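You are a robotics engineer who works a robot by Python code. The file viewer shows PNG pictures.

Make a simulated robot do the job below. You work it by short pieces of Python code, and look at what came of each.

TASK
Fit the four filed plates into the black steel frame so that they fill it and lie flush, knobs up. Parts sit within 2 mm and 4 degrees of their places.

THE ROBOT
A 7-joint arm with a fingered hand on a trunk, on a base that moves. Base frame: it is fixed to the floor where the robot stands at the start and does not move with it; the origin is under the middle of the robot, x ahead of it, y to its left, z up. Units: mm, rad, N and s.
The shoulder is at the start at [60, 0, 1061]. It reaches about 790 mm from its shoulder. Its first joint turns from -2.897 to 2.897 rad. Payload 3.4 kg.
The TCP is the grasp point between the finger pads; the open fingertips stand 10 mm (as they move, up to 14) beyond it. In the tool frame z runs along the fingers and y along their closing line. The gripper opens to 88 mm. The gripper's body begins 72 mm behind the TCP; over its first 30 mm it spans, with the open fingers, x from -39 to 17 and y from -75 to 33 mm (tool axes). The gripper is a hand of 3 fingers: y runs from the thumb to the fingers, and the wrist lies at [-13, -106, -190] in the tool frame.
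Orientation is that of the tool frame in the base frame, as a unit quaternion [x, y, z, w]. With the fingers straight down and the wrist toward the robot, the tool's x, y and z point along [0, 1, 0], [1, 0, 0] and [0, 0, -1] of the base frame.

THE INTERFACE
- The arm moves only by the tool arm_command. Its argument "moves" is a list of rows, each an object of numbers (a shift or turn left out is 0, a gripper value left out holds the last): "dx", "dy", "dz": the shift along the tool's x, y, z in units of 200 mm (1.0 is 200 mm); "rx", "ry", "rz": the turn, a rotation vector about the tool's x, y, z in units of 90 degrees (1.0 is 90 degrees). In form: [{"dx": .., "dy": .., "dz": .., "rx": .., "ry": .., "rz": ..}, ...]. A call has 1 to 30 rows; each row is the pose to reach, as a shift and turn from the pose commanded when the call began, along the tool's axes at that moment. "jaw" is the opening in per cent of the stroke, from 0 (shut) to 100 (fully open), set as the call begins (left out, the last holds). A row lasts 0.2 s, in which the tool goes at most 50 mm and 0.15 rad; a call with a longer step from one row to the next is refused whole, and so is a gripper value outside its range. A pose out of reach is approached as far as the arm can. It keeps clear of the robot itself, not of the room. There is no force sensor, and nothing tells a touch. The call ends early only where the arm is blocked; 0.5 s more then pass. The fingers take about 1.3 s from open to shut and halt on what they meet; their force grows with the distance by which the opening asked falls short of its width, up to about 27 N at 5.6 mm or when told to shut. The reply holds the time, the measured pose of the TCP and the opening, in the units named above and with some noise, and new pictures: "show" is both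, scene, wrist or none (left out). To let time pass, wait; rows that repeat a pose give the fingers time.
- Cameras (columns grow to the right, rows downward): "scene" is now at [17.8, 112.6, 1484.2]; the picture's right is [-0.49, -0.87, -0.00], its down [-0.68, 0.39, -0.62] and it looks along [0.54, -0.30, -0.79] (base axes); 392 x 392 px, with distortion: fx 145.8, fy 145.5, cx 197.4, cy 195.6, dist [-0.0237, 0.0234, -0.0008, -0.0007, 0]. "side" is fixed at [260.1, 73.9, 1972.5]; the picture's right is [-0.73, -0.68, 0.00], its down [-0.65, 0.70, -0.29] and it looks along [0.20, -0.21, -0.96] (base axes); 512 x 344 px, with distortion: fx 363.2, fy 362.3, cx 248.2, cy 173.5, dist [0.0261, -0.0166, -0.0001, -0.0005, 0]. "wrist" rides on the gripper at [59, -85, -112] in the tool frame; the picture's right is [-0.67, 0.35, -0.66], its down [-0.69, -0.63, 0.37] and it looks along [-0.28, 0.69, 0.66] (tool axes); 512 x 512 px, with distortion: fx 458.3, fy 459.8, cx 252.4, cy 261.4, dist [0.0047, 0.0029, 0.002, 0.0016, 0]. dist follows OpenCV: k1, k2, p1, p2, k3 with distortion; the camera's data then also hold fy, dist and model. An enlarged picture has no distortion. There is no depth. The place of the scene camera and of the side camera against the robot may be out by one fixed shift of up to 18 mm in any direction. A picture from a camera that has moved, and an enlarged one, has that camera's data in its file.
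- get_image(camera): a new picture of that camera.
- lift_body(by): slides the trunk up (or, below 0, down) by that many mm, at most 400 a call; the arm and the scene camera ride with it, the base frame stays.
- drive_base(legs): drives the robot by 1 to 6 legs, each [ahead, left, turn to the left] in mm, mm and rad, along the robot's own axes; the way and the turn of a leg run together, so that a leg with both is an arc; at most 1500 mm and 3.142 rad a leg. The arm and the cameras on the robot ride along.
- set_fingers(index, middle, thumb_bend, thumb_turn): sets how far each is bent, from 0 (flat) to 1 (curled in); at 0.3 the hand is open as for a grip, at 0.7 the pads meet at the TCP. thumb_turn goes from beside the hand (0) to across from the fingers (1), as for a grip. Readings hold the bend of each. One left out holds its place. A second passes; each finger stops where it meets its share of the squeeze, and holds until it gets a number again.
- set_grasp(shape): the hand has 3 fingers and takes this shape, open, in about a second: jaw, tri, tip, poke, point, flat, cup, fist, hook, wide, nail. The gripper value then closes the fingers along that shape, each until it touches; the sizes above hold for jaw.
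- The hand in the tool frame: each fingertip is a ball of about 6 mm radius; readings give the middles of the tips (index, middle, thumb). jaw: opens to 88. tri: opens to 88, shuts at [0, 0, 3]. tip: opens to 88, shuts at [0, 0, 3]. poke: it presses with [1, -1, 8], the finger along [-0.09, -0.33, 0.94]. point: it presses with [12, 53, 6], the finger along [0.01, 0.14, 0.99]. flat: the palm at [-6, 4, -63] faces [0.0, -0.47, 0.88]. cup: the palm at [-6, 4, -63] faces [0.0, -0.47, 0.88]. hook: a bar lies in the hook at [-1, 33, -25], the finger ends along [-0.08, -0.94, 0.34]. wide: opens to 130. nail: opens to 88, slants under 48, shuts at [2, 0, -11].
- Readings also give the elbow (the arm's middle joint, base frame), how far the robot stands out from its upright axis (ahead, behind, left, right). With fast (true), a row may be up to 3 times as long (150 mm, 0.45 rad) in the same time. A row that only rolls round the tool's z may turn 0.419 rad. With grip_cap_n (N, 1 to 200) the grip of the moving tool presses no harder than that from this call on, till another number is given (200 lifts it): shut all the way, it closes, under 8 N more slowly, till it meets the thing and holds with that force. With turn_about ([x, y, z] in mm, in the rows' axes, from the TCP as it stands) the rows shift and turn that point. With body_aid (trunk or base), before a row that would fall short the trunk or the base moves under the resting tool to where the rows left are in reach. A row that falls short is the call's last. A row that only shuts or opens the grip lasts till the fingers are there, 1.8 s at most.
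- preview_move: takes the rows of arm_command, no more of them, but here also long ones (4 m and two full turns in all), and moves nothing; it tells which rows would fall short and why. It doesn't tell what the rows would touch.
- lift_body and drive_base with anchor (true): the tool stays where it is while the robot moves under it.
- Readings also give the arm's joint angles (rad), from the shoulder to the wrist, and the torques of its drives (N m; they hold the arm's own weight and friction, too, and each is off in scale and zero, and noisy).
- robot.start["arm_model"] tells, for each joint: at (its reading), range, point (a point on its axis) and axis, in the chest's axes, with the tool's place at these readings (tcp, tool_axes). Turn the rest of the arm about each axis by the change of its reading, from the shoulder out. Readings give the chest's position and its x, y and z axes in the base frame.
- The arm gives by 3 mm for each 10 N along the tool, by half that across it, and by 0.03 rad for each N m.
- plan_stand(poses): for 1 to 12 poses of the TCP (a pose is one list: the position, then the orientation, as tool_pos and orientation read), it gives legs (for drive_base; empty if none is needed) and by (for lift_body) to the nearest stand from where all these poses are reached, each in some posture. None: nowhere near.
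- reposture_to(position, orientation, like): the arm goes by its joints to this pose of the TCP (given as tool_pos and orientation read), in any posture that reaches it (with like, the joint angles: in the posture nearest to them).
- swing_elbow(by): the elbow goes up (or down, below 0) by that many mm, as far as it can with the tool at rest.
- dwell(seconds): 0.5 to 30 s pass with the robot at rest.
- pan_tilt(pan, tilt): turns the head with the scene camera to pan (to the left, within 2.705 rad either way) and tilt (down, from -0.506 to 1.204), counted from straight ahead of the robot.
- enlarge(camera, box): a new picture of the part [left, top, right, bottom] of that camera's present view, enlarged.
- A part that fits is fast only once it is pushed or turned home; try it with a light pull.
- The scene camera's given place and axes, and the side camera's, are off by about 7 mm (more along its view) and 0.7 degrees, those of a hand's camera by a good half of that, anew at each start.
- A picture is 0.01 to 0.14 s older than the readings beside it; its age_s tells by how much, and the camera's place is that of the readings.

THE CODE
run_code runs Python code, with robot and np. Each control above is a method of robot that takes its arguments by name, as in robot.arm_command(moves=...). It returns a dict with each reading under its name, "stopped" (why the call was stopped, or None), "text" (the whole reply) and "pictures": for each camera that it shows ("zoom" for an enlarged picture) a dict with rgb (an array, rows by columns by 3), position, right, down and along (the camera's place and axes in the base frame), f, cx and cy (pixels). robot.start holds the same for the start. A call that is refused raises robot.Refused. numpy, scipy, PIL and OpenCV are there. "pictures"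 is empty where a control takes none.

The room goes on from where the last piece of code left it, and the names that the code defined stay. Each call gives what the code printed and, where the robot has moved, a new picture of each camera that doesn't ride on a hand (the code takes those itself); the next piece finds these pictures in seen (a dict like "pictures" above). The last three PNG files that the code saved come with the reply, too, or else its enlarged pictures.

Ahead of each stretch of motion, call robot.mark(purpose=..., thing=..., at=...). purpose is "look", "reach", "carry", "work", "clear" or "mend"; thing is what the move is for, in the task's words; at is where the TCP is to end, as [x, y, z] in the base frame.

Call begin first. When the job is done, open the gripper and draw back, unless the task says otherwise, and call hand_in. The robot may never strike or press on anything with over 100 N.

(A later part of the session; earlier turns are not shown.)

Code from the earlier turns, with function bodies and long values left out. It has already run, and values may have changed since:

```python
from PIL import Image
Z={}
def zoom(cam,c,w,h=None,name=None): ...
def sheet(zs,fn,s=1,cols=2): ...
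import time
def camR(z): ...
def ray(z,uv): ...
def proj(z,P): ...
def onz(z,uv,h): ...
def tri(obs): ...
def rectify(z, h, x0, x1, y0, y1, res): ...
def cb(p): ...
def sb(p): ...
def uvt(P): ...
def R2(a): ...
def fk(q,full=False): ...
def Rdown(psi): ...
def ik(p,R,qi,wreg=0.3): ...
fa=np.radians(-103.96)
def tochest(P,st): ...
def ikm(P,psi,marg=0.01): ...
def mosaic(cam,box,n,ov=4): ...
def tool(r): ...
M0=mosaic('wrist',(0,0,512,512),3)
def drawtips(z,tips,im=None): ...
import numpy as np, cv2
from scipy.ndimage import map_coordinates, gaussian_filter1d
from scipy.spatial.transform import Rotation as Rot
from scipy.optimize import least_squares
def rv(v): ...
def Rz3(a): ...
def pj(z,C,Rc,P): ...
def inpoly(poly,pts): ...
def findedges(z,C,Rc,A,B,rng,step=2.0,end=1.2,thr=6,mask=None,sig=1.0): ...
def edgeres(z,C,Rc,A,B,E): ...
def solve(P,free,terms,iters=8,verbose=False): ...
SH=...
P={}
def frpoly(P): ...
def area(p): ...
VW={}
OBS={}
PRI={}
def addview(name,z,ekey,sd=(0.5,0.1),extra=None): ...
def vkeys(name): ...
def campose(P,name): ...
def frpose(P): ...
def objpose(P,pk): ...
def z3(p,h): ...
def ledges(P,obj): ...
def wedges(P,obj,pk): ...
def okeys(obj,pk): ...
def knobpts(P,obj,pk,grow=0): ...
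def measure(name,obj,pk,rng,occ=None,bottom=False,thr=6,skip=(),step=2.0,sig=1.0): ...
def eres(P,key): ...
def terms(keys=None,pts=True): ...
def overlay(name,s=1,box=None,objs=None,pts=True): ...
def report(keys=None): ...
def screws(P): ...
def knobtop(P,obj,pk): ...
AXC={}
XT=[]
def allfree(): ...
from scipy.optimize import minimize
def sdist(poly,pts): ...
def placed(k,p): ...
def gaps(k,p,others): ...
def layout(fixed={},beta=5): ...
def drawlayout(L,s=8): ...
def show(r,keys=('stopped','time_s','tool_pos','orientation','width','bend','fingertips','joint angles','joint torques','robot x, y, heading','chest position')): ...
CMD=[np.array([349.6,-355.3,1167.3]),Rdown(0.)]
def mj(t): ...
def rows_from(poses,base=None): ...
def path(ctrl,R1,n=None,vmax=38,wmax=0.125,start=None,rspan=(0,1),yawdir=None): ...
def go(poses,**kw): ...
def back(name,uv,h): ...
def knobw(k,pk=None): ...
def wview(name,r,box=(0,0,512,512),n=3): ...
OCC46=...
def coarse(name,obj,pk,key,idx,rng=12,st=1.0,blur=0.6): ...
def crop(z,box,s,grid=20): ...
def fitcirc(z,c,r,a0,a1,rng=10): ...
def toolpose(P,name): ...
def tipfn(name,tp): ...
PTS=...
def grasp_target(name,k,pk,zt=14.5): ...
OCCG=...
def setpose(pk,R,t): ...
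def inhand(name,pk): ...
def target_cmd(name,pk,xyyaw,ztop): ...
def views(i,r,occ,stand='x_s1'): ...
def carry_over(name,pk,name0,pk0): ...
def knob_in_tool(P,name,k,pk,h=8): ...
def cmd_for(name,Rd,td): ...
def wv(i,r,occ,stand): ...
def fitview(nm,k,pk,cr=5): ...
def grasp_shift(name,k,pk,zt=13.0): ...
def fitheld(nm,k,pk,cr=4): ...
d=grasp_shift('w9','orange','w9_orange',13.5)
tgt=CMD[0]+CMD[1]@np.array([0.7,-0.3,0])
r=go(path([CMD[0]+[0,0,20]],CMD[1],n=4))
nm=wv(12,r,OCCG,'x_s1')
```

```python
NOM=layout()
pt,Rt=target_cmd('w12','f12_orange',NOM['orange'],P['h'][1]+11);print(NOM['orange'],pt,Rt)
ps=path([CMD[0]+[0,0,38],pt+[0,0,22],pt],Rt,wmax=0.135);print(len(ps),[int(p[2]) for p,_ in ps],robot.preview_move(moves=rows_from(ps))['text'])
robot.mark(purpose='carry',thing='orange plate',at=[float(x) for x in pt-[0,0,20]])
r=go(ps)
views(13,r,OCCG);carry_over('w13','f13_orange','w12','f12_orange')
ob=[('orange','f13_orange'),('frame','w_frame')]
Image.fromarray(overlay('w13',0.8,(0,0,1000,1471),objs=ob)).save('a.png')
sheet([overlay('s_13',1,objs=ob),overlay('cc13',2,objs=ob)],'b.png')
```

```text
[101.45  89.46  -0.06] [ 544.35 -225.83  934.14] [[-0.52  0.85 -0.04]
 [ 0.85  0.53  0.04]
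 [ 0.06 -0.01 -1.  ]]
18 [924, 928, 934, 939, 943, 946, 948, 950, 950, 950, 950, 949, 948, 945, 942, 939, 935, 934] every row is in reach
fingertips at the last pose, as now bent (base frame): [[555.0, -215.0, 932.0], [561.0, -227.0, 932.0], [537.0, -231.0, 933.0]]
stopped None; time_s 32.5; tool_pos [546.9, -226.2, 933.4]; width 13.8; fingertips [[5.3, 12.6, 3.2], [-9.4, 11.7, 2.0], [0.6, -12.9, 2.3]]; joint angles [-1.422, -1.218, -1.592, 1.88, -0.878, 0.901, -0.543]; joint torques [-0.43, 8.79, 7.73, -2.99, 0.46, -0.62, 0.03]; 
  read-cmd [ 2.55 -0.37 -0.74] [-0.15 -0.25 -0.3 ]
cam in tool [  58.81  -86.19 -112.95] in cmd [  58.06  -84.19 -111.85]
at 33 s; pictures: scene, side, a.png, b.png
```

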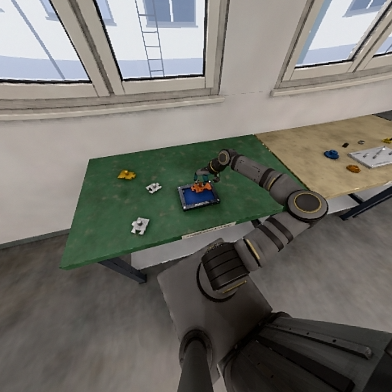

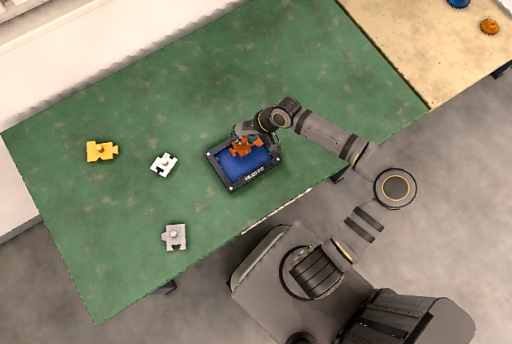

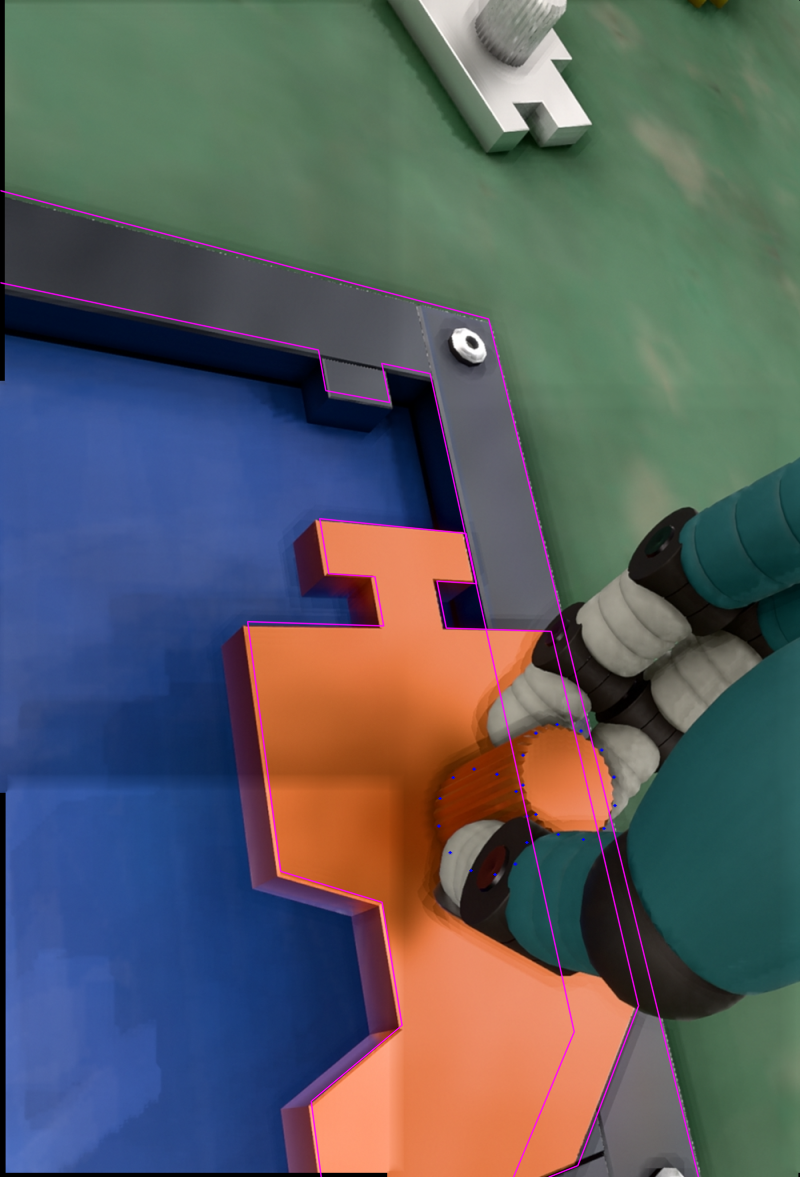

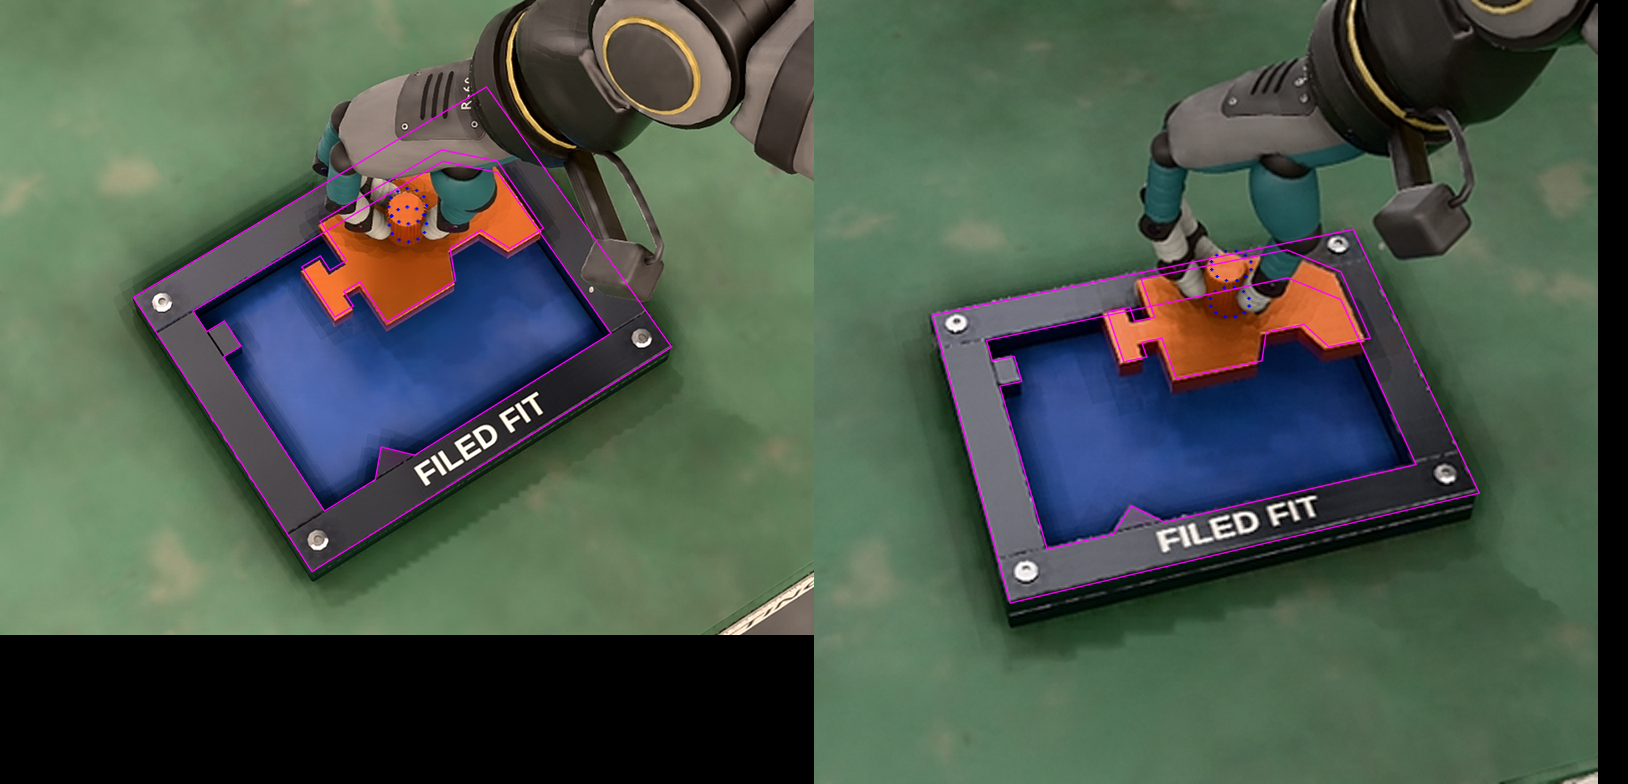

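```python
CAPS=[((5,12,3),(7,26,-25),10),((7,26,-25),(8,30,-50),12),((8,30,-50),(6,20,-80),14),((-9,12,3),(-11,28,-25),10),((-11,28,-25),(-13,34,-50),12),((-13,34,-50),(-14,22,-82),14),
      ((0,-12,3),(0,-20,-22),11),((0,-20,-22),(2,-26,-48),14),((2,-26,-48),(2,-24,-72),19),((-4,10,-88),(-8,-45,-112),33),((-10,-62,-135),(-13,-106,-190),55),((62,-90,-117),(62,-90,-117),27),((59,-88,-120),(10,-78,-145),20)]
def handmask(name,wname):
    v=VW[name];z=v['z'];C,Rc=campose(P,name);R,t=toolpose(P,wname);m=np.zeros(z['rgb'].shape[:2],np.uint8)
    segs=[(R@np.array(a,float)+t,R@np.array(b,float)+t,rr) for a,b,rr in CAPS]+[(R@np.array([-13,-106,-190.])+t,np.array(VW[wname]['r']['elbow']),58)]
    for a,b,rr in segs:
        for s in np.linspace(0,1,12):
            p=a+s*(b-a);u=pj(z,C,Rc,p[None])[0]
            if np.abs(u).max()<1e4: cv2.circle(m,(int(u[0]),int(u[1])),int(rr*z['f']/((p-C)@Rc[2])),1,-1)
    return m
def prismmask(name,k,pk,grow=1.0,knobonly=False):
    z=VW[name]['z'];C,Rc=campose(P,name);A,B=wedges(P,k,pk);n=len(A)//2;u=pj(z,C,Rc,A);m=np.zeros(z['rgb'].shape[:2],np.uint8)
    if not knobonly:
        cv2.fillPoly(m,[u[:n].astype(np.int32)],1)
        for j in range(n): cv2.fillPoly(m,[u[[j,(j+1)%n,(j+1)%n+n,j+n]].astype(np.int32)],1)
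    cv2.fillPoly(m,[cv2.convexHull(pj(z,C,Rc,knobpts(P,k,pk,0.7)).astype(np.int32))],1)
    g=int(np.ceil(grow*z['f']/((A.mean(0)-C)@Rc[2])))
    return cv2.dilate(m,cv2.getStructuringElement(cv2.MORPH_ELLIPSE,(2*g+1,2*g+1)))
PLACED={}   # plate -> pose key
def fitscene(i,k,pk,rngs=(2,1.2,0.8,0.7),freeplaced=False,names=None):
    wn='w%d'%i;names=names or [wn,'s_%d'%i,'cc%d'%i];keys=[]
    for rng in rngs:
        keys=[]
        for nm in names:
            hm=np.zeros(VW[nm]['z']['rgb'].shape[:2],np.uint8) if nm==wn else handmask(nm,wn)
            m=hm.copy()
            if k: m|=prismmask(nm,k,pk,rng+0.3)
            for j,pj_ in PLACED.items(): m|=prismmask(nm,j,pj_,0.8,True)
            mf=m.copy()
            for j,pj_ in PLACED.items():
                z=VW[nm]['z'];C,Rc=campose(P,nm);A,B=wedges(P,j,pj_);t_=np.zeros_like(m);cv2.fillPoly(t_,[pj(z,C,Rc,A[:len(A)//2]).astype(np.int32)],1)
                g=int(np.ceil(2*z['f']/((A.mean(0)-C)@Rc[2])));mf|=cv2.dilate(t_,np.ones((2*g+1,2*g+1),np.uint8))
            VW[nm]['mask']=mf;measure(nm,'frame','w_frame',rng,thr=3);keys.append((nm,'frame','w_frame'))
            if freeplaced:
                for j,pj_ in PLACED.items():
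                    VW[nm]['mask']=m;measure(nm,j,pj_,min(rng,freeplaced));keys.append((nm,j,pj_))
            if k: VW[nm]['mask']=hm;measure(nm,k,pk,rng,bottom=(rng<1.5 and nm==wn));keys.append((nm,k,pk))
        fr=[VW[n_]['v'] for n_ in names if not n_.startswith('s_')]+([pk] if k else [])+(list(PLACED.values()) if freeplaced else [])
        sd=solve(P,fr,terms(keys,False))
    return keys,sd
print(coarse('w13','frame','w_frame','v_w13',[0,1],3,0.5));carry_over('w13','f13_orange','w12','f12_orange')
keys,sd=fitscene(13,'orange','f13_orange');report(keys);print(P['f13_orange'],sd['f13_orange'],P['v_w13'])
Ri,ti=inhand('w13','f13_orange');print(ti,np.degrees(Ri[:2,2]),np.degrees(np.arctan2(Ri[1,0],Ri[0,0])))
Image.fromarray(overlay('w13',2.2,(250,370,750,830),pts=True)).save('a.png')
sheet([overlay('s_13',1.3,(100,60,700,600)),overlay('cc13',2.6,(50,80,350,330))],'b.png')
```

```text
[0. 1.]
('w13', 'frame', 'w_frame') 164 median mm 0.069
('w13', 'orange', 'f13_orange') 153 median mm 0.020
('s_13', 'frame', 'w_frame') 393 median mm 0.125
('s_13', 'orange', 'f13_orange') 110 median mm 0.098
('cc13', 'frame', 'w_frame') 462 median mm 0.137
('cc13', 'orange', 'f13_orange') 122 median mm 0.122
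[98.17 86.75 19.41  1.3   0.59 -0.09] [0.03 0.05 0.07 0.09 0.06 0.04] [-0.8   2.31 -0.44 -0.17 -0.17 -0.23]
[-1.51  3.03 15.06] [ 3.37 -1.91] -134.56327300220693
at 33 s; pictures: a.png, b.png
```

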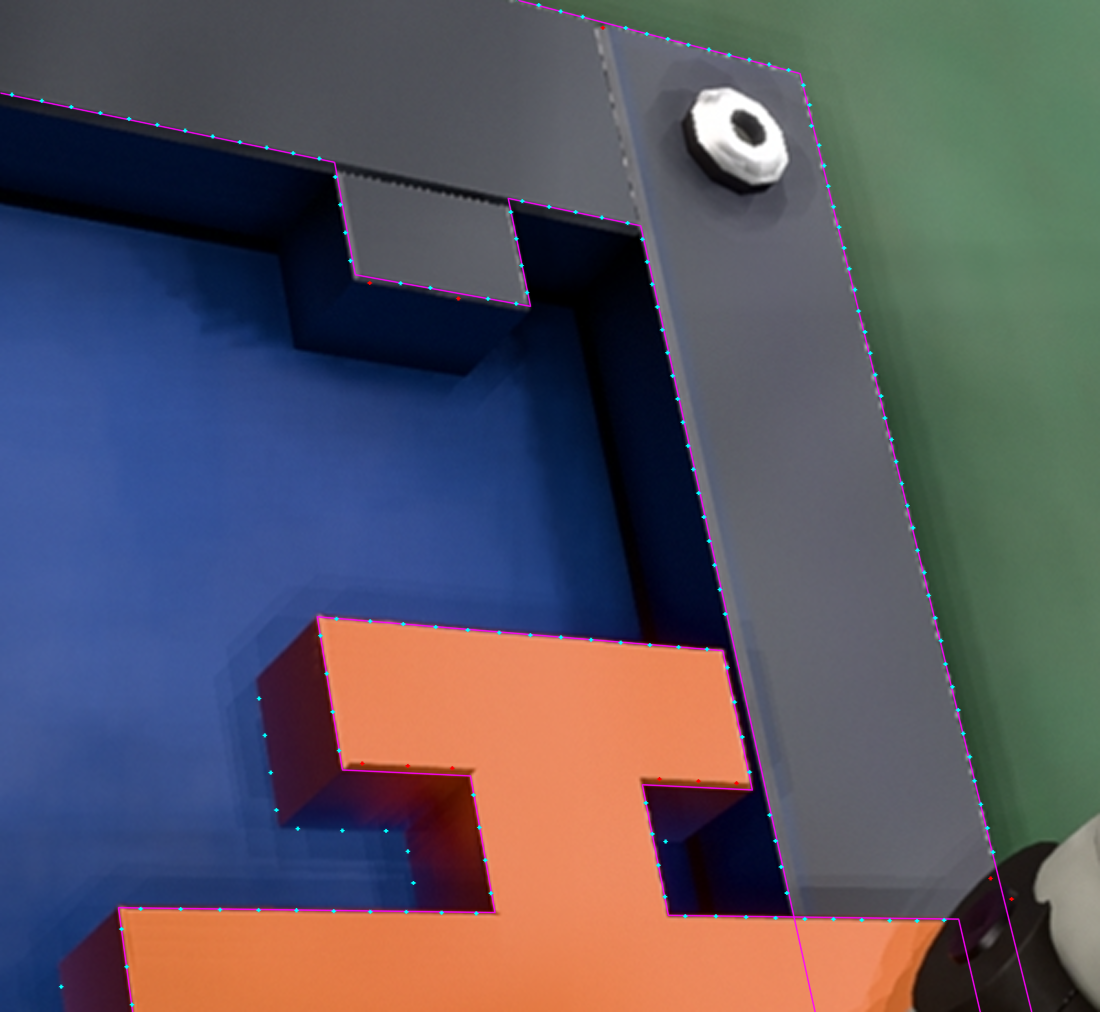

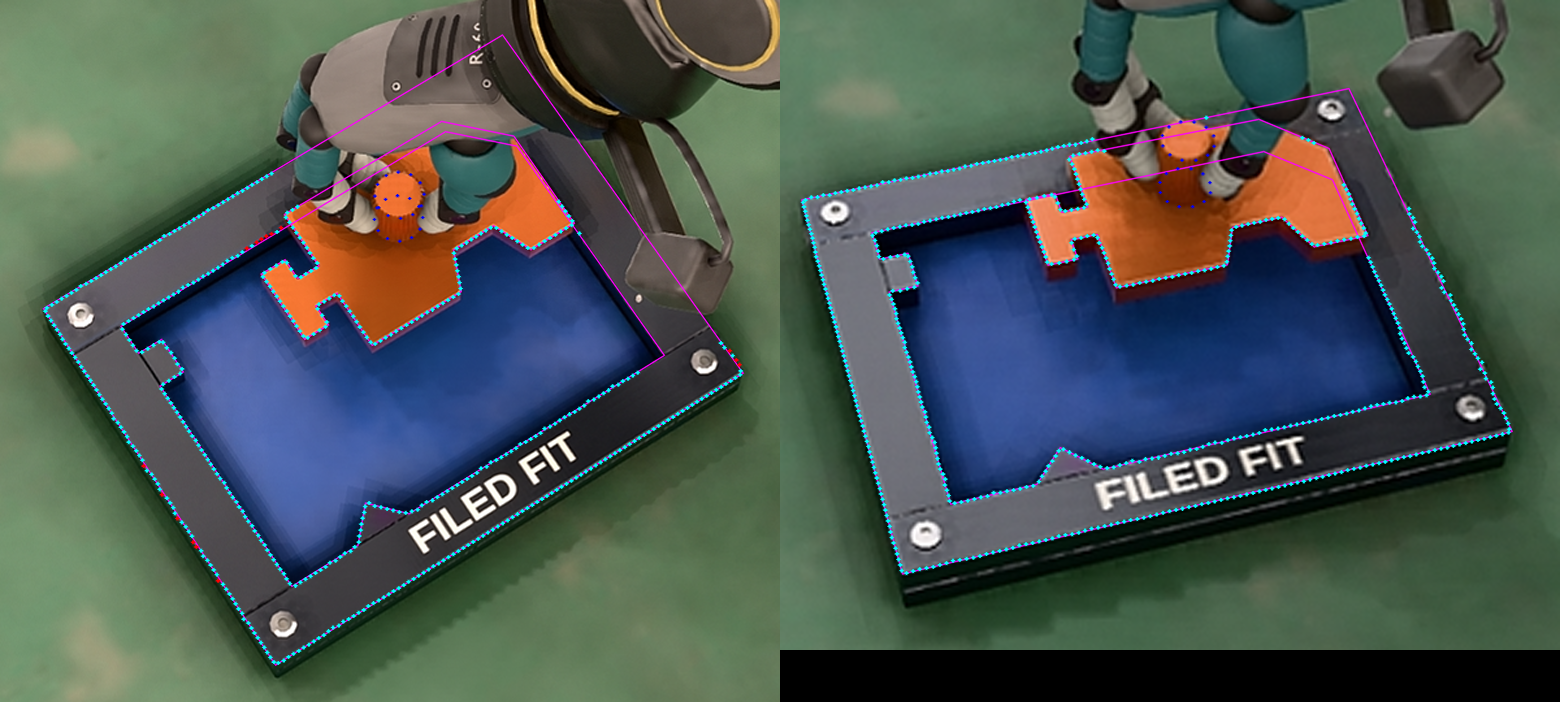

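```python
def w2s(u): return (np.array(u,float)-[M0['cx'],M0['cy']])/M0['f']*458.3+[252.4,261.4]
Z['k13a']=zoom('wrist',w2s((480,480)),86);Z['k13b']=zoom('wrist',w2s((800,1380)),70)
def enh(z,g=0.6): return (255*(z['rgb']/255.)**g).astype(np.uint8)
sheet([enh(Z['k13a']),enh(Z['k13b'])],'a.png',s=1.8)
```

```text
Traceback (most recent call last):
  File "code38", line 3, in <module>
    Z['k13a']=zoom('wrist',w2s((480,480)),86);Z['k13b']=zoom('wrist',w2s((800,1380)),70)
                                                        ~~~~^^^^^^^^^^^^^^^^^^^^^^^^^^^^
  File "code2", line 6, in zoom
    r=robot.enlarge(camera=cam, box=box)
Refused: 515 is not a number from 0 to 512
at 33 s; pictures: 210_zoom.png
```

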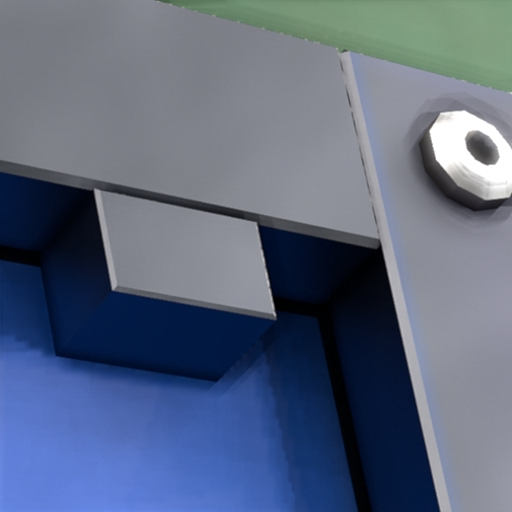

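```python
src3='''
def findedges2(z,C,Rc,A,B,N,rng,step=2.0,end=1.2,thr=6,mask=None,sig=1.0,outer=None):
    if 'fl' not in z: z['fl']=z['rgb'].astype(np.float32)
    im=z['fl'];H,W=im.shape[:2];out=[]
    a2=pj(z,C,Rc,A);b2=pj(z,C,Rc,B)
    for e in range(len(A)):
        L=np.linalg.norm(B[e]-A[e])
        if L<2*end+1: continue
        n=max(2,int((L-2*end)/step)+1);t=np.linspace(end,L-end,n)/L
        Pw=A[e]+t[:,None]*(B[e]-A[e]);Pw=Pw[(Pw-C)@Rc[2]>40]
        if len(Pw)<2: continue
        uv=pj(z,C,Rc,Pw);d=uv[-1]-uv[0];d/=np.linalg.norm(d);nr=np.array([-d[1],d[0]])
        pm=Pw[len(Pw)//2]
        if (pj(z,C,Rc,(pm+N[e])[None])[0]-pj(z,C,Rc,pm[None])[0])@nr<0: nr=-nr
        pxs=z['f']/((Pw-C)@Rc[2]);pxmm=pxs.mean()
        r=max(2.0,rng*pxmm);ex=1.15*pxmm if pxmm>3.5 else 0;s=np.arange(-r-3,r+ex+3.01,0.25);hw=max(1,min(5,0.5*pxmm))
        tt=np.linspace(-hw,hw,5)
        ok=(uv[:,0]>r+12)&(uv[:,0]<W-r-12)&(uv[:,1]>r+12)&(uv[:,1]<H-r-12)
        if mask is not None: ok&=mask(Pw,uv,e)
        if not ok.any(): continue
        uv=uv[ok];pxs=pxs[ok]
        G=uv[:,None,None,:]+s[None,:,None,None]*nr+tt[None,None,:,None]*d
        pr=cv2.remap(im,G[...,0].reshape(len(uv),-1).astype(np.float32),G[...,1].reshape(len(uv),-1).astype(np.float32),cv2.INTER_CUBIC).reshape(len(uv),len(s),5,3).mean(2)
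        g=np.linalg.norm(gaussian_filter1d(pr,sig*4,axis=1,order=1)*4,axis=2)
        for i in range(len(uv)):
            gi=g[i];pa=np.where((gi[1:-1]>gi[:-2])&(gi[1:-1]>=gi[2:]))[0]+1;pk=pa[np.abs(s[pa])<=r]
            if not len(pk): continue
            k=pk[np.argmax(gi[pk]*np.exp(-0.5*(s[pk]/r)**2))]
            if ex and outer is not None and outer[e]:
                c=pa[(s[pa]>s[k]+2)&(s[pa]<s[k]+outer[e]*pxs[i])&(gi[pa]>0.35*gi[k])&(s[pa]<r+ex)]
                if len(c): k=c[np.argmax(gi[c])]
            if gi[k]<thr: continue
            o=0.5*(gi[k-1]-gi[k+1])/(gi[k-1]-2*gi[k]+gi[k+1])
            out.append((e,*(uv[i]+nr*(s[k]+0.25*o)),gi[k],pxs[i]))
    return np.array(out).reshape(-1,5)
def vedges(P,C,obj,pk):
    A,B=wedges(P,obj,pk);R,t=objpose(P,pk);up=R[:,2];d=B-A;d/=np.linalg.norm(d,axis=1)[:,None];N=np.cross(d,up)
    if obj=='frame': N[:12]*=-1;c=np.full(16,0.6);c[[1,2,5,8,9,10]]=0.35
    else: c=np.full(len(A),0.35);c[len(A)//2:]=0
    v=C-A;vn=(v*N).sum(1);vz=v@up
    low=(-vn>vz)[:,None]*c[:,None]*(up-N)
    return A+low,B+low,N,vn/np.hypot(vn,vz),c
ARG={}
def measure(name,obj,pk,rng,bottom=False,thr=6,step=2.0,redo=False):
    v=VW[name];z=v['z'];C,Rc=campose(P,name);A,B,N,face,cb_=vedges(P,C,obj,pk);R,t=objpose(P,pk);key=(name,obj,pk)
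    if redo and key in ARG: mk,bottom,thr=ARG[key]
    else: mk=v.get('mask');ARG[key]=(mk,bottom,thr)
    hulls=list(v.get('occ',[]))
    if obj!='frame':
        hulls.append(cv2.convexHull(pj(z,C,Rc,knobpts(P,obj,pk,1.5)).astype(np.float32))[:,0]);n=len(A)//2;top=pj(z,C,Rc,A[:n])
    def mask(Pw,uv,e):
        ok=np.ones(len(uv),bool)
        for h in hulls: ok&=~inpoly(np.array(h,float),uv)
        if mk is not None: ok&=mk[np.clip(uv[:,1].astype(int),0,mk.shape[0]-1),np.clip(uv[:,0].astype(int),0,mk.shape[1]-1)]==0
        if obj!='frame' and e>=n:
            if not bottom or face[e]<0.25: return ok&False
            ok&=~inpoly(top,uv)
            for j in range(n):
                if j!=e-n: ok&=~inpoly(pj(z,C,Rc,np.array([A[j],B[j],B[j+n],A[j+n]])),uv)
        return ok
    outer=np.where(cb_>0,cb_*1.45+0.15,0)
    OBS[key]=findedges2(z,C,Rc,A,B,N-0.3*R[:,2]*(face>0)[:,None],rng,step=step,mask=mask,thr=thr,outer=outer);return len(OBS[key])
def eres(P,key):
    name,obj,pk=key;C,Rc=campose(P,name);A,B=vedges(P,C,obj,pk)[:2]
    return edgeres(VW[name]['z'],C,Rc,A,B,OBS[key])
def terms(keys=None,pts=True):
    T=[]
    for key in (keys or OBS):
        E=OBS[key]
        if not len(E): continue
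        sd=np.hypot(0.45,0.10*E[:,4])
        if key[1]=='frame': sd=sd*np.where(E[:,4]<3.5,2,1)
        T.append((vkeys(key[0])+okeys(key[1],key[2]),(lambda P,key=key,sd=sd: eres(P,key)/sd),1.5))
    for (name,fn,ks,uv,sd) in (PTS if pts else []):
        T.append((vkeys(name)+ks,(lambda P,name=name,fn=fn,uv=uv,sd=sd:((pj(VW[name]['z'],*campose(P,name),fn(P))-uv)/sd).ravel()),3))
    for k,(m,s) in PRI.items(): T.append(([k],(lambda P,k=k,m=m,s=s:((P[k]-m)/s).ravel()),0))
    for k,(ii,jj,cc) in AXC.items():
        T.append((['sh_'+k],(lambda P,k=k,ii=ii,jj=jj,cc=cc:(P['sh_'+k][ii,cc]-P['sh_'+k][jj,cc])/0.01),0))
    return T+XT
'''
open('vis3.py','w').write(src3);exec(src3)
# earlier masks
for key in OBS:
    if key[0] not in('w13','s_13','cc13'): ARG[key]=(None,(key[1]!='frame' and key[0][0] in 'wc' and not key[0].startswith('cc') and key!=('w6','white','w_white')),3 if key[1]=='frame' else 6)
for key in [k for k in OBS if k[0] in('w8','w9')]: del OBS[key]
fitscene(13,'orange','f13_orange',rngs=(0.8,))
for k in SH: PRI['sh_'+k]=(P['sh_'+k].copy(),np.full(P['sh_'+k].shape,3.))
PRI['fr']=(P['fr'].copy(),np.full(13,5.))
def allfree(): 
    used=set(k for t in terms() if t[2] for k in t[0])|set(k for t in XT for k in t[0])
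    return [k for k in P if k in used and not (k.startswith('v_s') or k.startswith('v_c_'))]
def bundle(redo=True,n=2):
    for it in range(n):
        if redo:
            for key in list(OBS): measure(*key,0.7,redo=True)
        sd=solve(P,allfree(),terms(),5)
    return sd
t0=time.time();sd=bundle();print(time.time()-t0)
for k in ('e_wrist','h','fr','w_frame','f13_orange','v_w13'): print(k,P[k],sd[k])
report([k for k in OBS if k[0] in('w13','s_13','cc13','w6','w0')])
NOM=layout()
for k in SH: print(k,NOM[k],np.sort(gaps(k,NOM[k],NOM))[:16])
Image.fromarray(overlay('w13',2.2,(250,370,750,830),pts=True)).save('a.png')
```

```text
16.631358861923218
e_wrist [ 2.98 -1.58 -1.26 -0.11 -0.02  0.33] [0.25 0.31 0.47 0.09 0.07 0.09]
h [881.58   8.56  18.68] [0.71 0.03 0.09]
fr [150.99 110.04  18.13  18.04  26.26  46.76  36.41  11.12  84.26  98.42   9.31  19.19  20.04] [0.33 0.25 0.16 0.18 0.22 0.23 0.17 0.16 0.19 0.22 0.06 0.05 0.05]
w_frame [ 489.45 -109.18 -104.04] [0.84 0.83 0.13]
f13_orange [97.46 86.12 19.37  1.09  0.64 -0.06] [0.73 0.73 0.1  0.11 0.08 0.05]
v_w13 [-0.17  1.12  0.18 -0.08 -0.01 -0.19] [0.55 0.55 0.4  0.07 0.07 0.07]
('w0', 'frame', 'w_frame') 581 median mm 0.083
('w6', 'frame', 'w_frame') 212 median mm 0.035
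('w6', 'white', 'w_white') 69 median mm 0.014
('w13', 'frame', 'w_frame') 157 median mm 0.074
('w13', 'orange', 'f13_orange') 151 median mm 0.017
('s_13', 'frame', 'w_frame') 386 median mm 0.169
('s_13', 'orange', 'f13_orange') 109 median mm 0.064
('cc13', 'frame', 'w_frame') 456 median mm 0.143
('cc13', 'orange', 'f13_orange') 122 median mm 0.120
yellow [43.74 32.81 -0.11] [-0.08  0.11  0.15  0.2   0.23  0.25  0.28  0.28  0.29  0.33  0.33  0.35  0.36  0.36  0.36  0.42]
white [30.34 85.31 -0.11] [-0.13  0.01  0.02  0.03  0.13  0.15  0.28  0.29  0.33  0.33  0.35  0.36  0.36  0.36  0.37  0.37]
grey [121.17  30.31  -0.07] [0.12 0.21 0.39 0.41 0.42 0.43 0.43 0.46 0.47 0.48 0.5  0.53 0.54 0.54 0.55 0.55]
orange [100.79  88.75  -0.06] [0.04 0.11 0.23 0.24 0.33 0.33 0.34 0.36 0.37 0.37 0.38 0.38 0.38 0.39 0.39 0.4 ]
at 33 s; pictures: a.png
```

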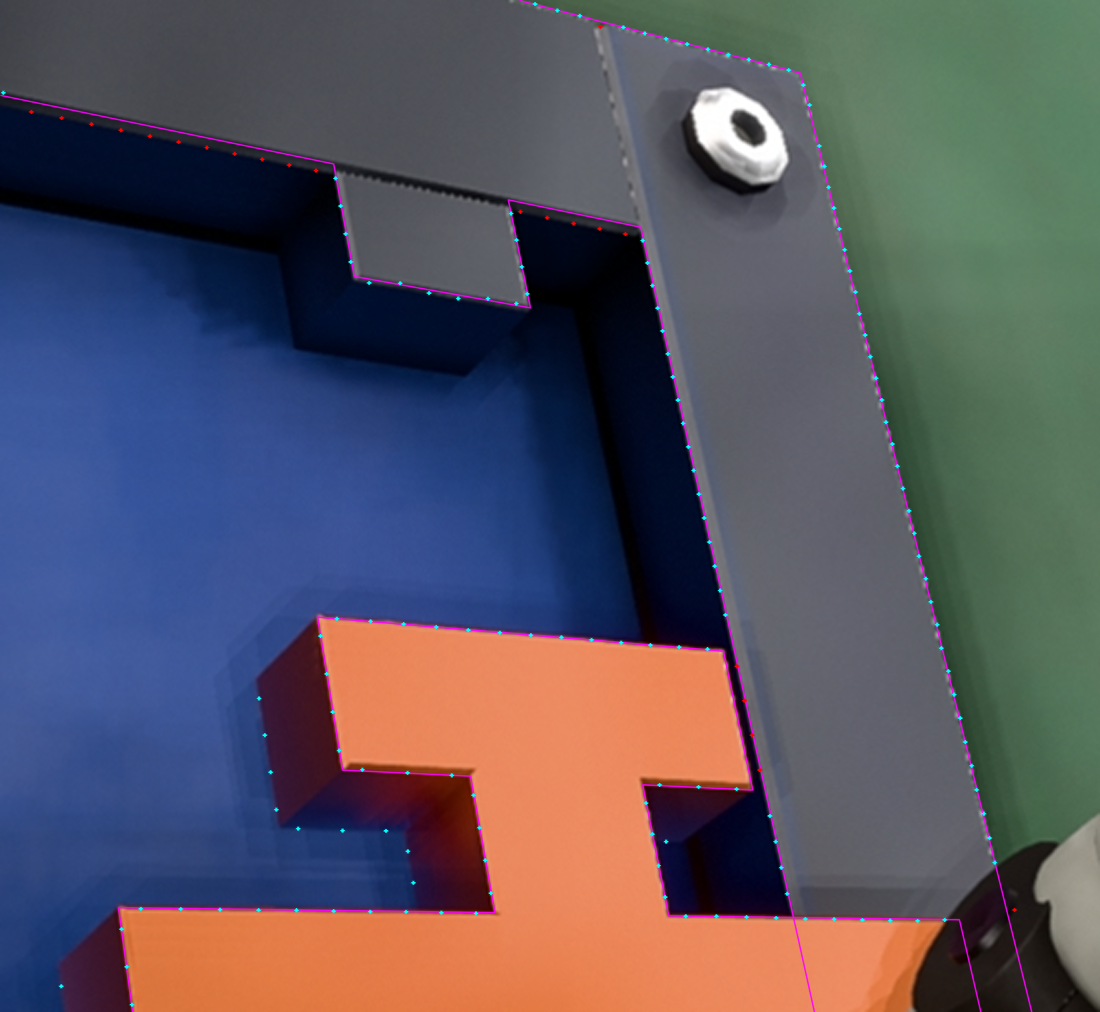

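```python
P['bias']=np.zeros((3,2));PRI['bias']=(np.zeros((3,2)),np.full((3,2),0.4))
def vclass(name): return 0 if name[0]=='s' else 1 if name[0]=='c' else 2 if name in('w0','w1') else None
def eres(P,key):
    name,obj,pk=key;C,Rc=campose(P,name);A,B,N=vedges(P,C,obj,pk)[:3];c=vclass(name)
    if c is not None: b=P['bias'][c,int(obj!='frame')];A=A+N*b;B=B+N*b
    return edgeres(VW[name]['z'],C,Rc,A,B,OBS[key])
def okeys(obj,pk): return (['fr'] if obj=='frame' else ['sh_'+obj])+[pk,'h','bias']+(['w_frame'] if pk[0]!='w' else [])
exec(src3[src3.index('def findedges2'):src3.index('def vedges')].replace('0.35*gi[k]','0.22*gi[k]'))
for k in SH:
    PRI['sh_'+k]=(P['sh_'+k].copy(),np.full(P['sh_'+k].shape,40.));PRI['kn_'+k]=(P['kn_'+k].copy(),np.full(2,3.))
    XT.append((['sh_'+k],(lambda P,k=k,m=P['sh_'+k].mean(0):(P['sh_'+k].mean(0)-m)/0.05),0))
PRI['fr']=(P['fr'].copy(),np.full(13,20.))
P['fr'][[0,4,5,6,10]]-=0.6;P['w_frame'][:2]+=R2(fa)@[0.6,0];P['fr'][11]+=0.3
for k in P:
    if k.startswith('f1') or k.startswith('f5'): P[k][0]-=0.6
sd=bundle(n=3)
for k in ('e_wrist','h','fr','w_frame','f13_orange','v_w13','bias'): print(k,P[k].ravel(),sd[k])
report([k for k in OBS if k[0] in('w13','s_13','cc13','w6','w0')])
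def layout(fixed={},beta=5):
    ks=[k for k in SH if k not in fixed]
    def f(x):
        L=dict(fixed);L.update({k:x[3*i:3*i+3] for i,k in enumerate(ks)})
        g=np.concatenate([gaps(k,L[k],L) for k in ks]);return np.log(np.exp(-beta*g).sum())/beta
    x=minimize(f,np.concatenate([NOM[k] for k in ks]),method='BFGS').x
    L=dict(fixed);L.update({k:x[3*i:3*i+3] for i,k in enumerate(ks)});return L
NOM=layout()
for k in SH: print(k,NOM[k],np.sort(gaps(k,NOM[k],NOM))[:16])
sheet([overlay('w13',1.6,(250,370,750,830),pts=True),overlay('w6',1.6,(250,300,750,760),pts=True)],'a.png')
Image.fromarray(drawlayout(NOM,7)).save('b.png')
```

```text
e_wrist [ 2.74 -1.92 -1.27 -0.01 -0.12  0.35] [0.25 0.31 0.47 0.09 0.07 0.1 ]
h [881.93   8.53  18.53] [0.72 0.03 0.09]
fr [149.98 109.57  17.65  17.87  25.56  46.48  35.91  11.38  83.82  98.11   8.88  19.82  20.39] [0.34 0.26 0.16 0.18 0.22 0.23 0.17 0.17 0.2  0.23 0.05 0.05 0.06]
w_frame [ 489.34 -110.1  -104.04] [0.85 0.83 0.13]
f13_orange [96.82 85.59 19.73  1.19  0.62 -0.06] [0.2  0.18 0.1  0.11 0.08 0.05]
v_w13 [-0.12  0.59  0.28 -0.08 -0.02 -0.14] [0.55 0.55 0.4  0.07 0.07 0.07]
bias [-0.35 -0.05 -0.22 -0.   -0.21  0.  ] [0.02 0.02 0.02 0.02 0.02 0.4 ]
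('w0', 'frame', 'w_frame') 580 median mm 0.130
('w6', 'frame', 'w_frame') 208 median mm 0.060
('w6', 'white', 'w_white') 69 median mm 0.031
('w13', 'frame', 'w_frame') 148 median mm 0.076
('w13', 'orange', 'f13_orange') 151 median mm 0.020
('s_13', 'frame', 'w_frame') 383 median mm 0.120
('s_13', 'orange', 'f13_orange') 109 median mm 0.069
('cc13', 'frame', 'w_frame') 456 median mm 0.151
('cc13', 'orange', 'f13_orange') 122 median mm 0.112
yellow [43.31 32.74 -0.17] [-0.28 -0.13 -0.13 -0.   -0.   -0.    0.    0.01  0.08  0.09  0.11  0.15  0.16  0.16  0.19  0.19]
white [29.9  84.99 -0.04] [-0.26 -0.21 -0.08 -0.07 -0.   -0.    0.    0.01  0.03  0.04  0.09  0.19  0.2   0.24  0.25  0.3 ]
grey [120.51  30.17  -0.05] [0.02 0.09 0.11 0.16 0.33 0.35 0.37 0.37 0.38 0.38 0.4  0.4  0.4  0.4  0.4  0.4 ]
orange [100.2   88.46  -0.09] [-0.12 -0.02 -0.01  0.02  0.05  0.15  0.16  0.22  0.3   0.31  0.32  0.32  0.32  0.33  0.33  0.34]
at 33 s; pictures: a.png, b.png
```

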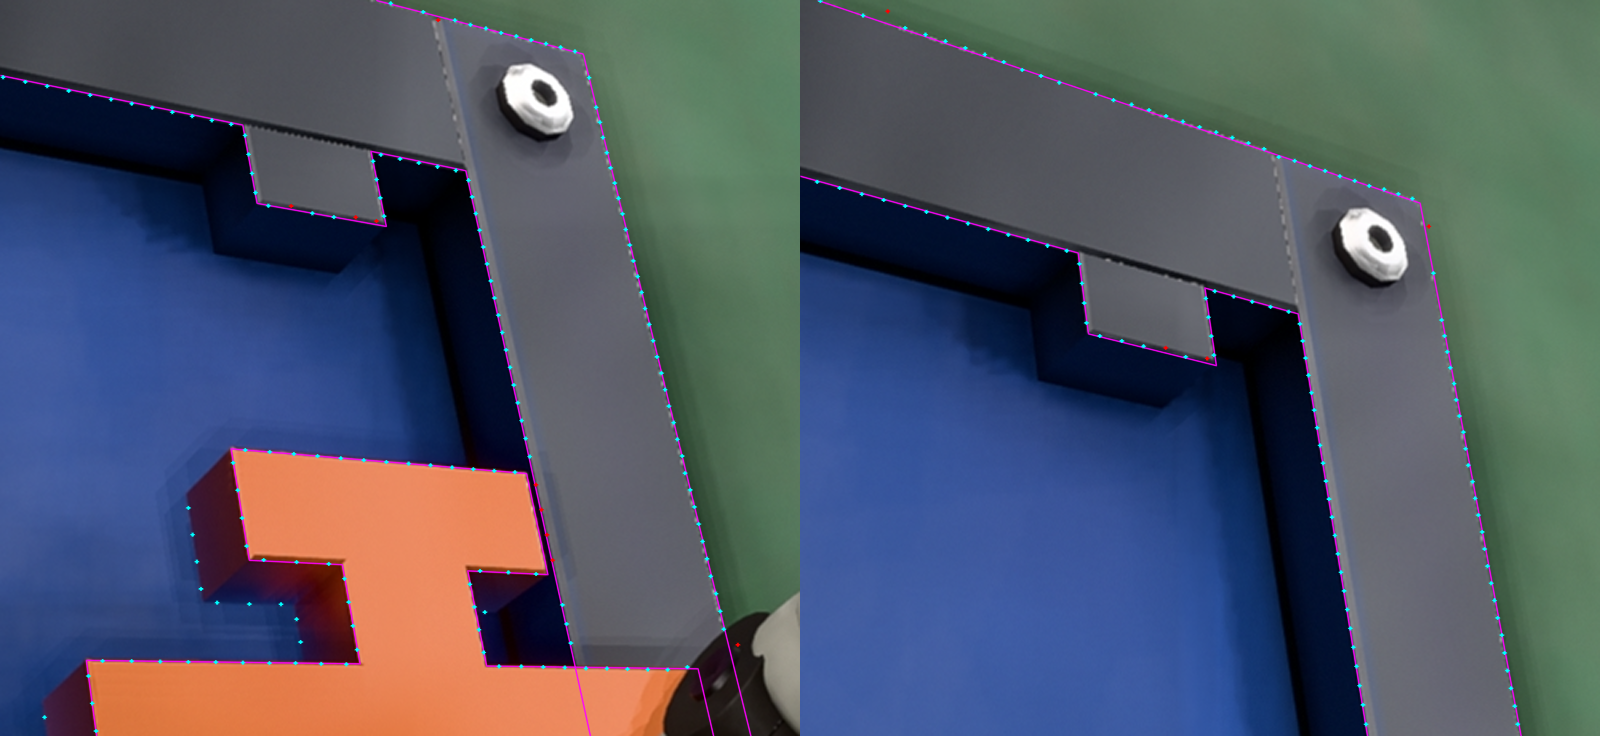

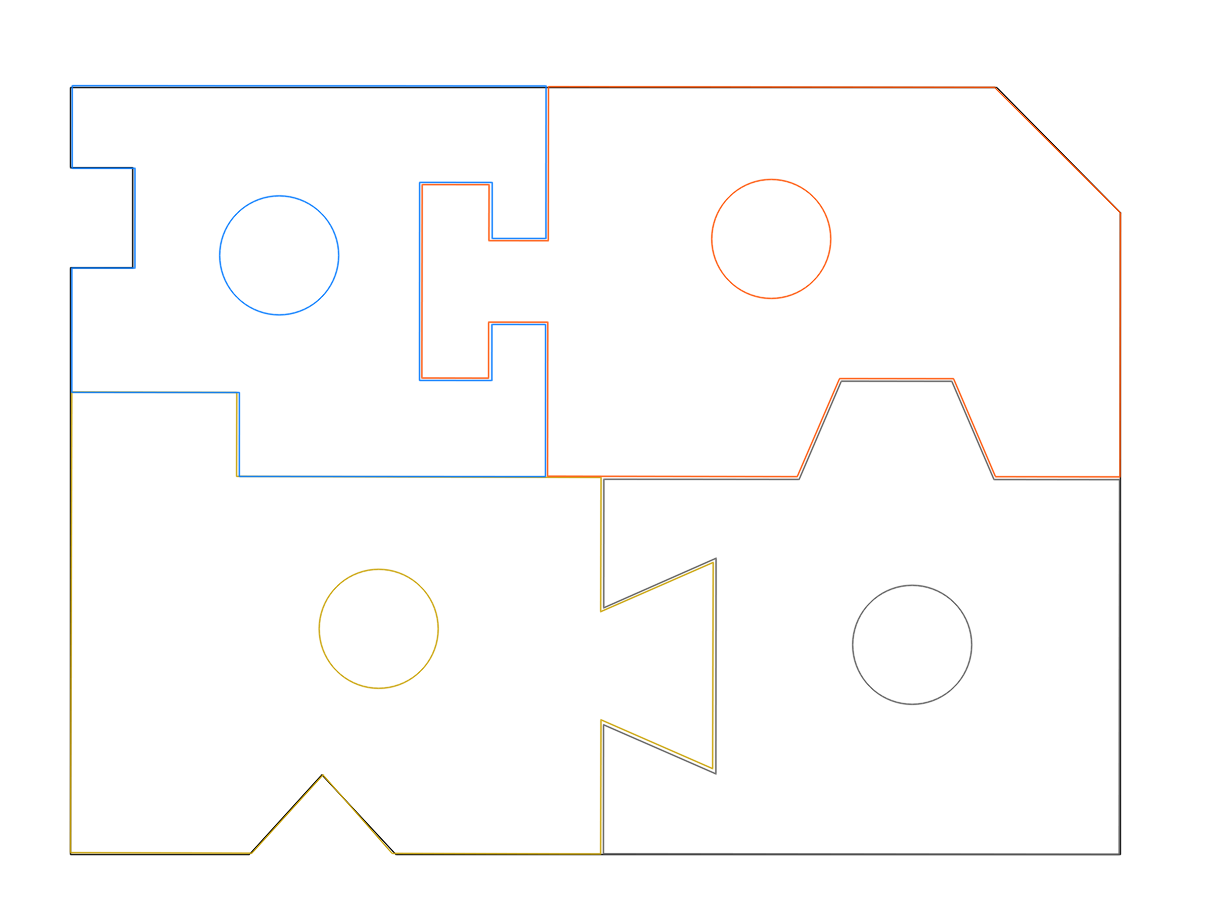

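```python
def stage(i,r,k,prev,occ=OCCG,stand='x_s1',freeplaced=False,cr=2):
    views(i,r,occ,stand);wn='w%d'%i;pk='f%d_%s'%(i,k);wp='w%d'%prev
    # first guess: the last fit moved by the commanded step
    R0,t0=toolpose(P,wp);p0,C0_=VW[wp]['cmd'];p1,C1=VW[wn]['cmd']
    Rg_,tg=C1@C0_.T@R0,t0+(p1-p0)
    def rs(x):
        P['v_'+wn][:]=x;R,t=toolpose(P,wn);return np.r_[t-tg,100*Rot.from_matrix(R@Rg_.T).as_rotvec()]
    P['v_'+wn][:]=least_squares(rs,np.zeros(6)).x
    if 'v_cc%d'%prev in P: P['v_cc%d'%i][:]=P['v_cc%d'%prev]
    carry_over(wn,pk,wp,'f%d_%s'%(prev,k));exp=P[pk].copy()
    coarse('cc%d'%i,'frame','w_frame','v_cc%d'%i,[0,1],2,0.5)
    keys,sd=fitscene(i,k,pk,rngs=(2,1.5,1,0.7,0.7),freeplaced=freeplaced)
    Ri,ti=inhand(wn,pk);print('expected',exp,'\nfound   ',P[pk],'off nominal',P[pk][[0,1,5]]-NOM[k]);print('in hand',ti,np.degrees(Ri[:2,2]),round(np.degrees(np.arctan2(Ri[1,0],Ri[0,0])),2))
    print([(k_[0],k_[1],len(OBS[k_]),round(float(np.median(np.abs(eres(P,k_)/OBS[k_][:,4]))),2)) for k_ in keys if len(OBS[k_])])
    return pk
def pics(i,ov=True):
    f=(lambda nm,s,b:overlay(nm,s,b)) if ov else (lambda nm,s,b:overlay(nm,s,b,objs=[],pts=False))
    Image.fromarray(f('w%d'%i,0.75,(0,200,1100,1471))).save('a.png')
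    sheet([f('s_%d'%i,1.3,(100,60,700,600)),f('cc%d'%i,2.6,(50,80,350,330))],'b.png')
T=P['h'][1]
pt,Rt=target_cmd('w13','f13_orange',NOM['orange']+[-0.6,-0.6,0],T+2)
r=go(path([pt+[0,0,4],pt],Rt,n=4))
pk=stage(14,r,'orange',13);pics(14)
```

```text
stopped None; time_s 33.7; tool_pos [547.0, -230.0, 924.0]; width 13.7; fingertips [[5.3, 12.6, 3.2], [-9.4, 11.7, 2.0], [0.6, -12.9, 2.3]]; joint angles [-1.442, -1.222, -1.618, 1.861, -0.883, 0.908, -0.546]; joint torques [-0.41, 9.4, 7.72, -2.63, 0.41, -0.66, 0.01]; 
  read-cmd [ 0.8  -1.01 -0.99] [-0.04 -0.25 -0.4 ]
cam in tool [  58.14  -84.57 -112.92] in cmd [  57.68  -84.41 -111.54]
expected [99.6  87.86 10.53  0.    0.   -0.09] 
found    [99.79 86.44 10.97  0.21  0.15 -0.12] off nominal [-0.41 -2.02 -0.03]
in hand [-1.32  2.38 14.07] [ 3.59 -1.98] -134.41
[('w14', 'frame', 159, 0.06), ('w14', 'orange', 148, 0.02), ('s_14', 'frame', 388, 0.12), ('s_14', 'orange', 110, 0.05), ('cc14', 'frame', 463, 0.15), ('cc14', 'orange', 124, 0.12)]
at 34 s; pictures: scene, side, a.png, b.png
```

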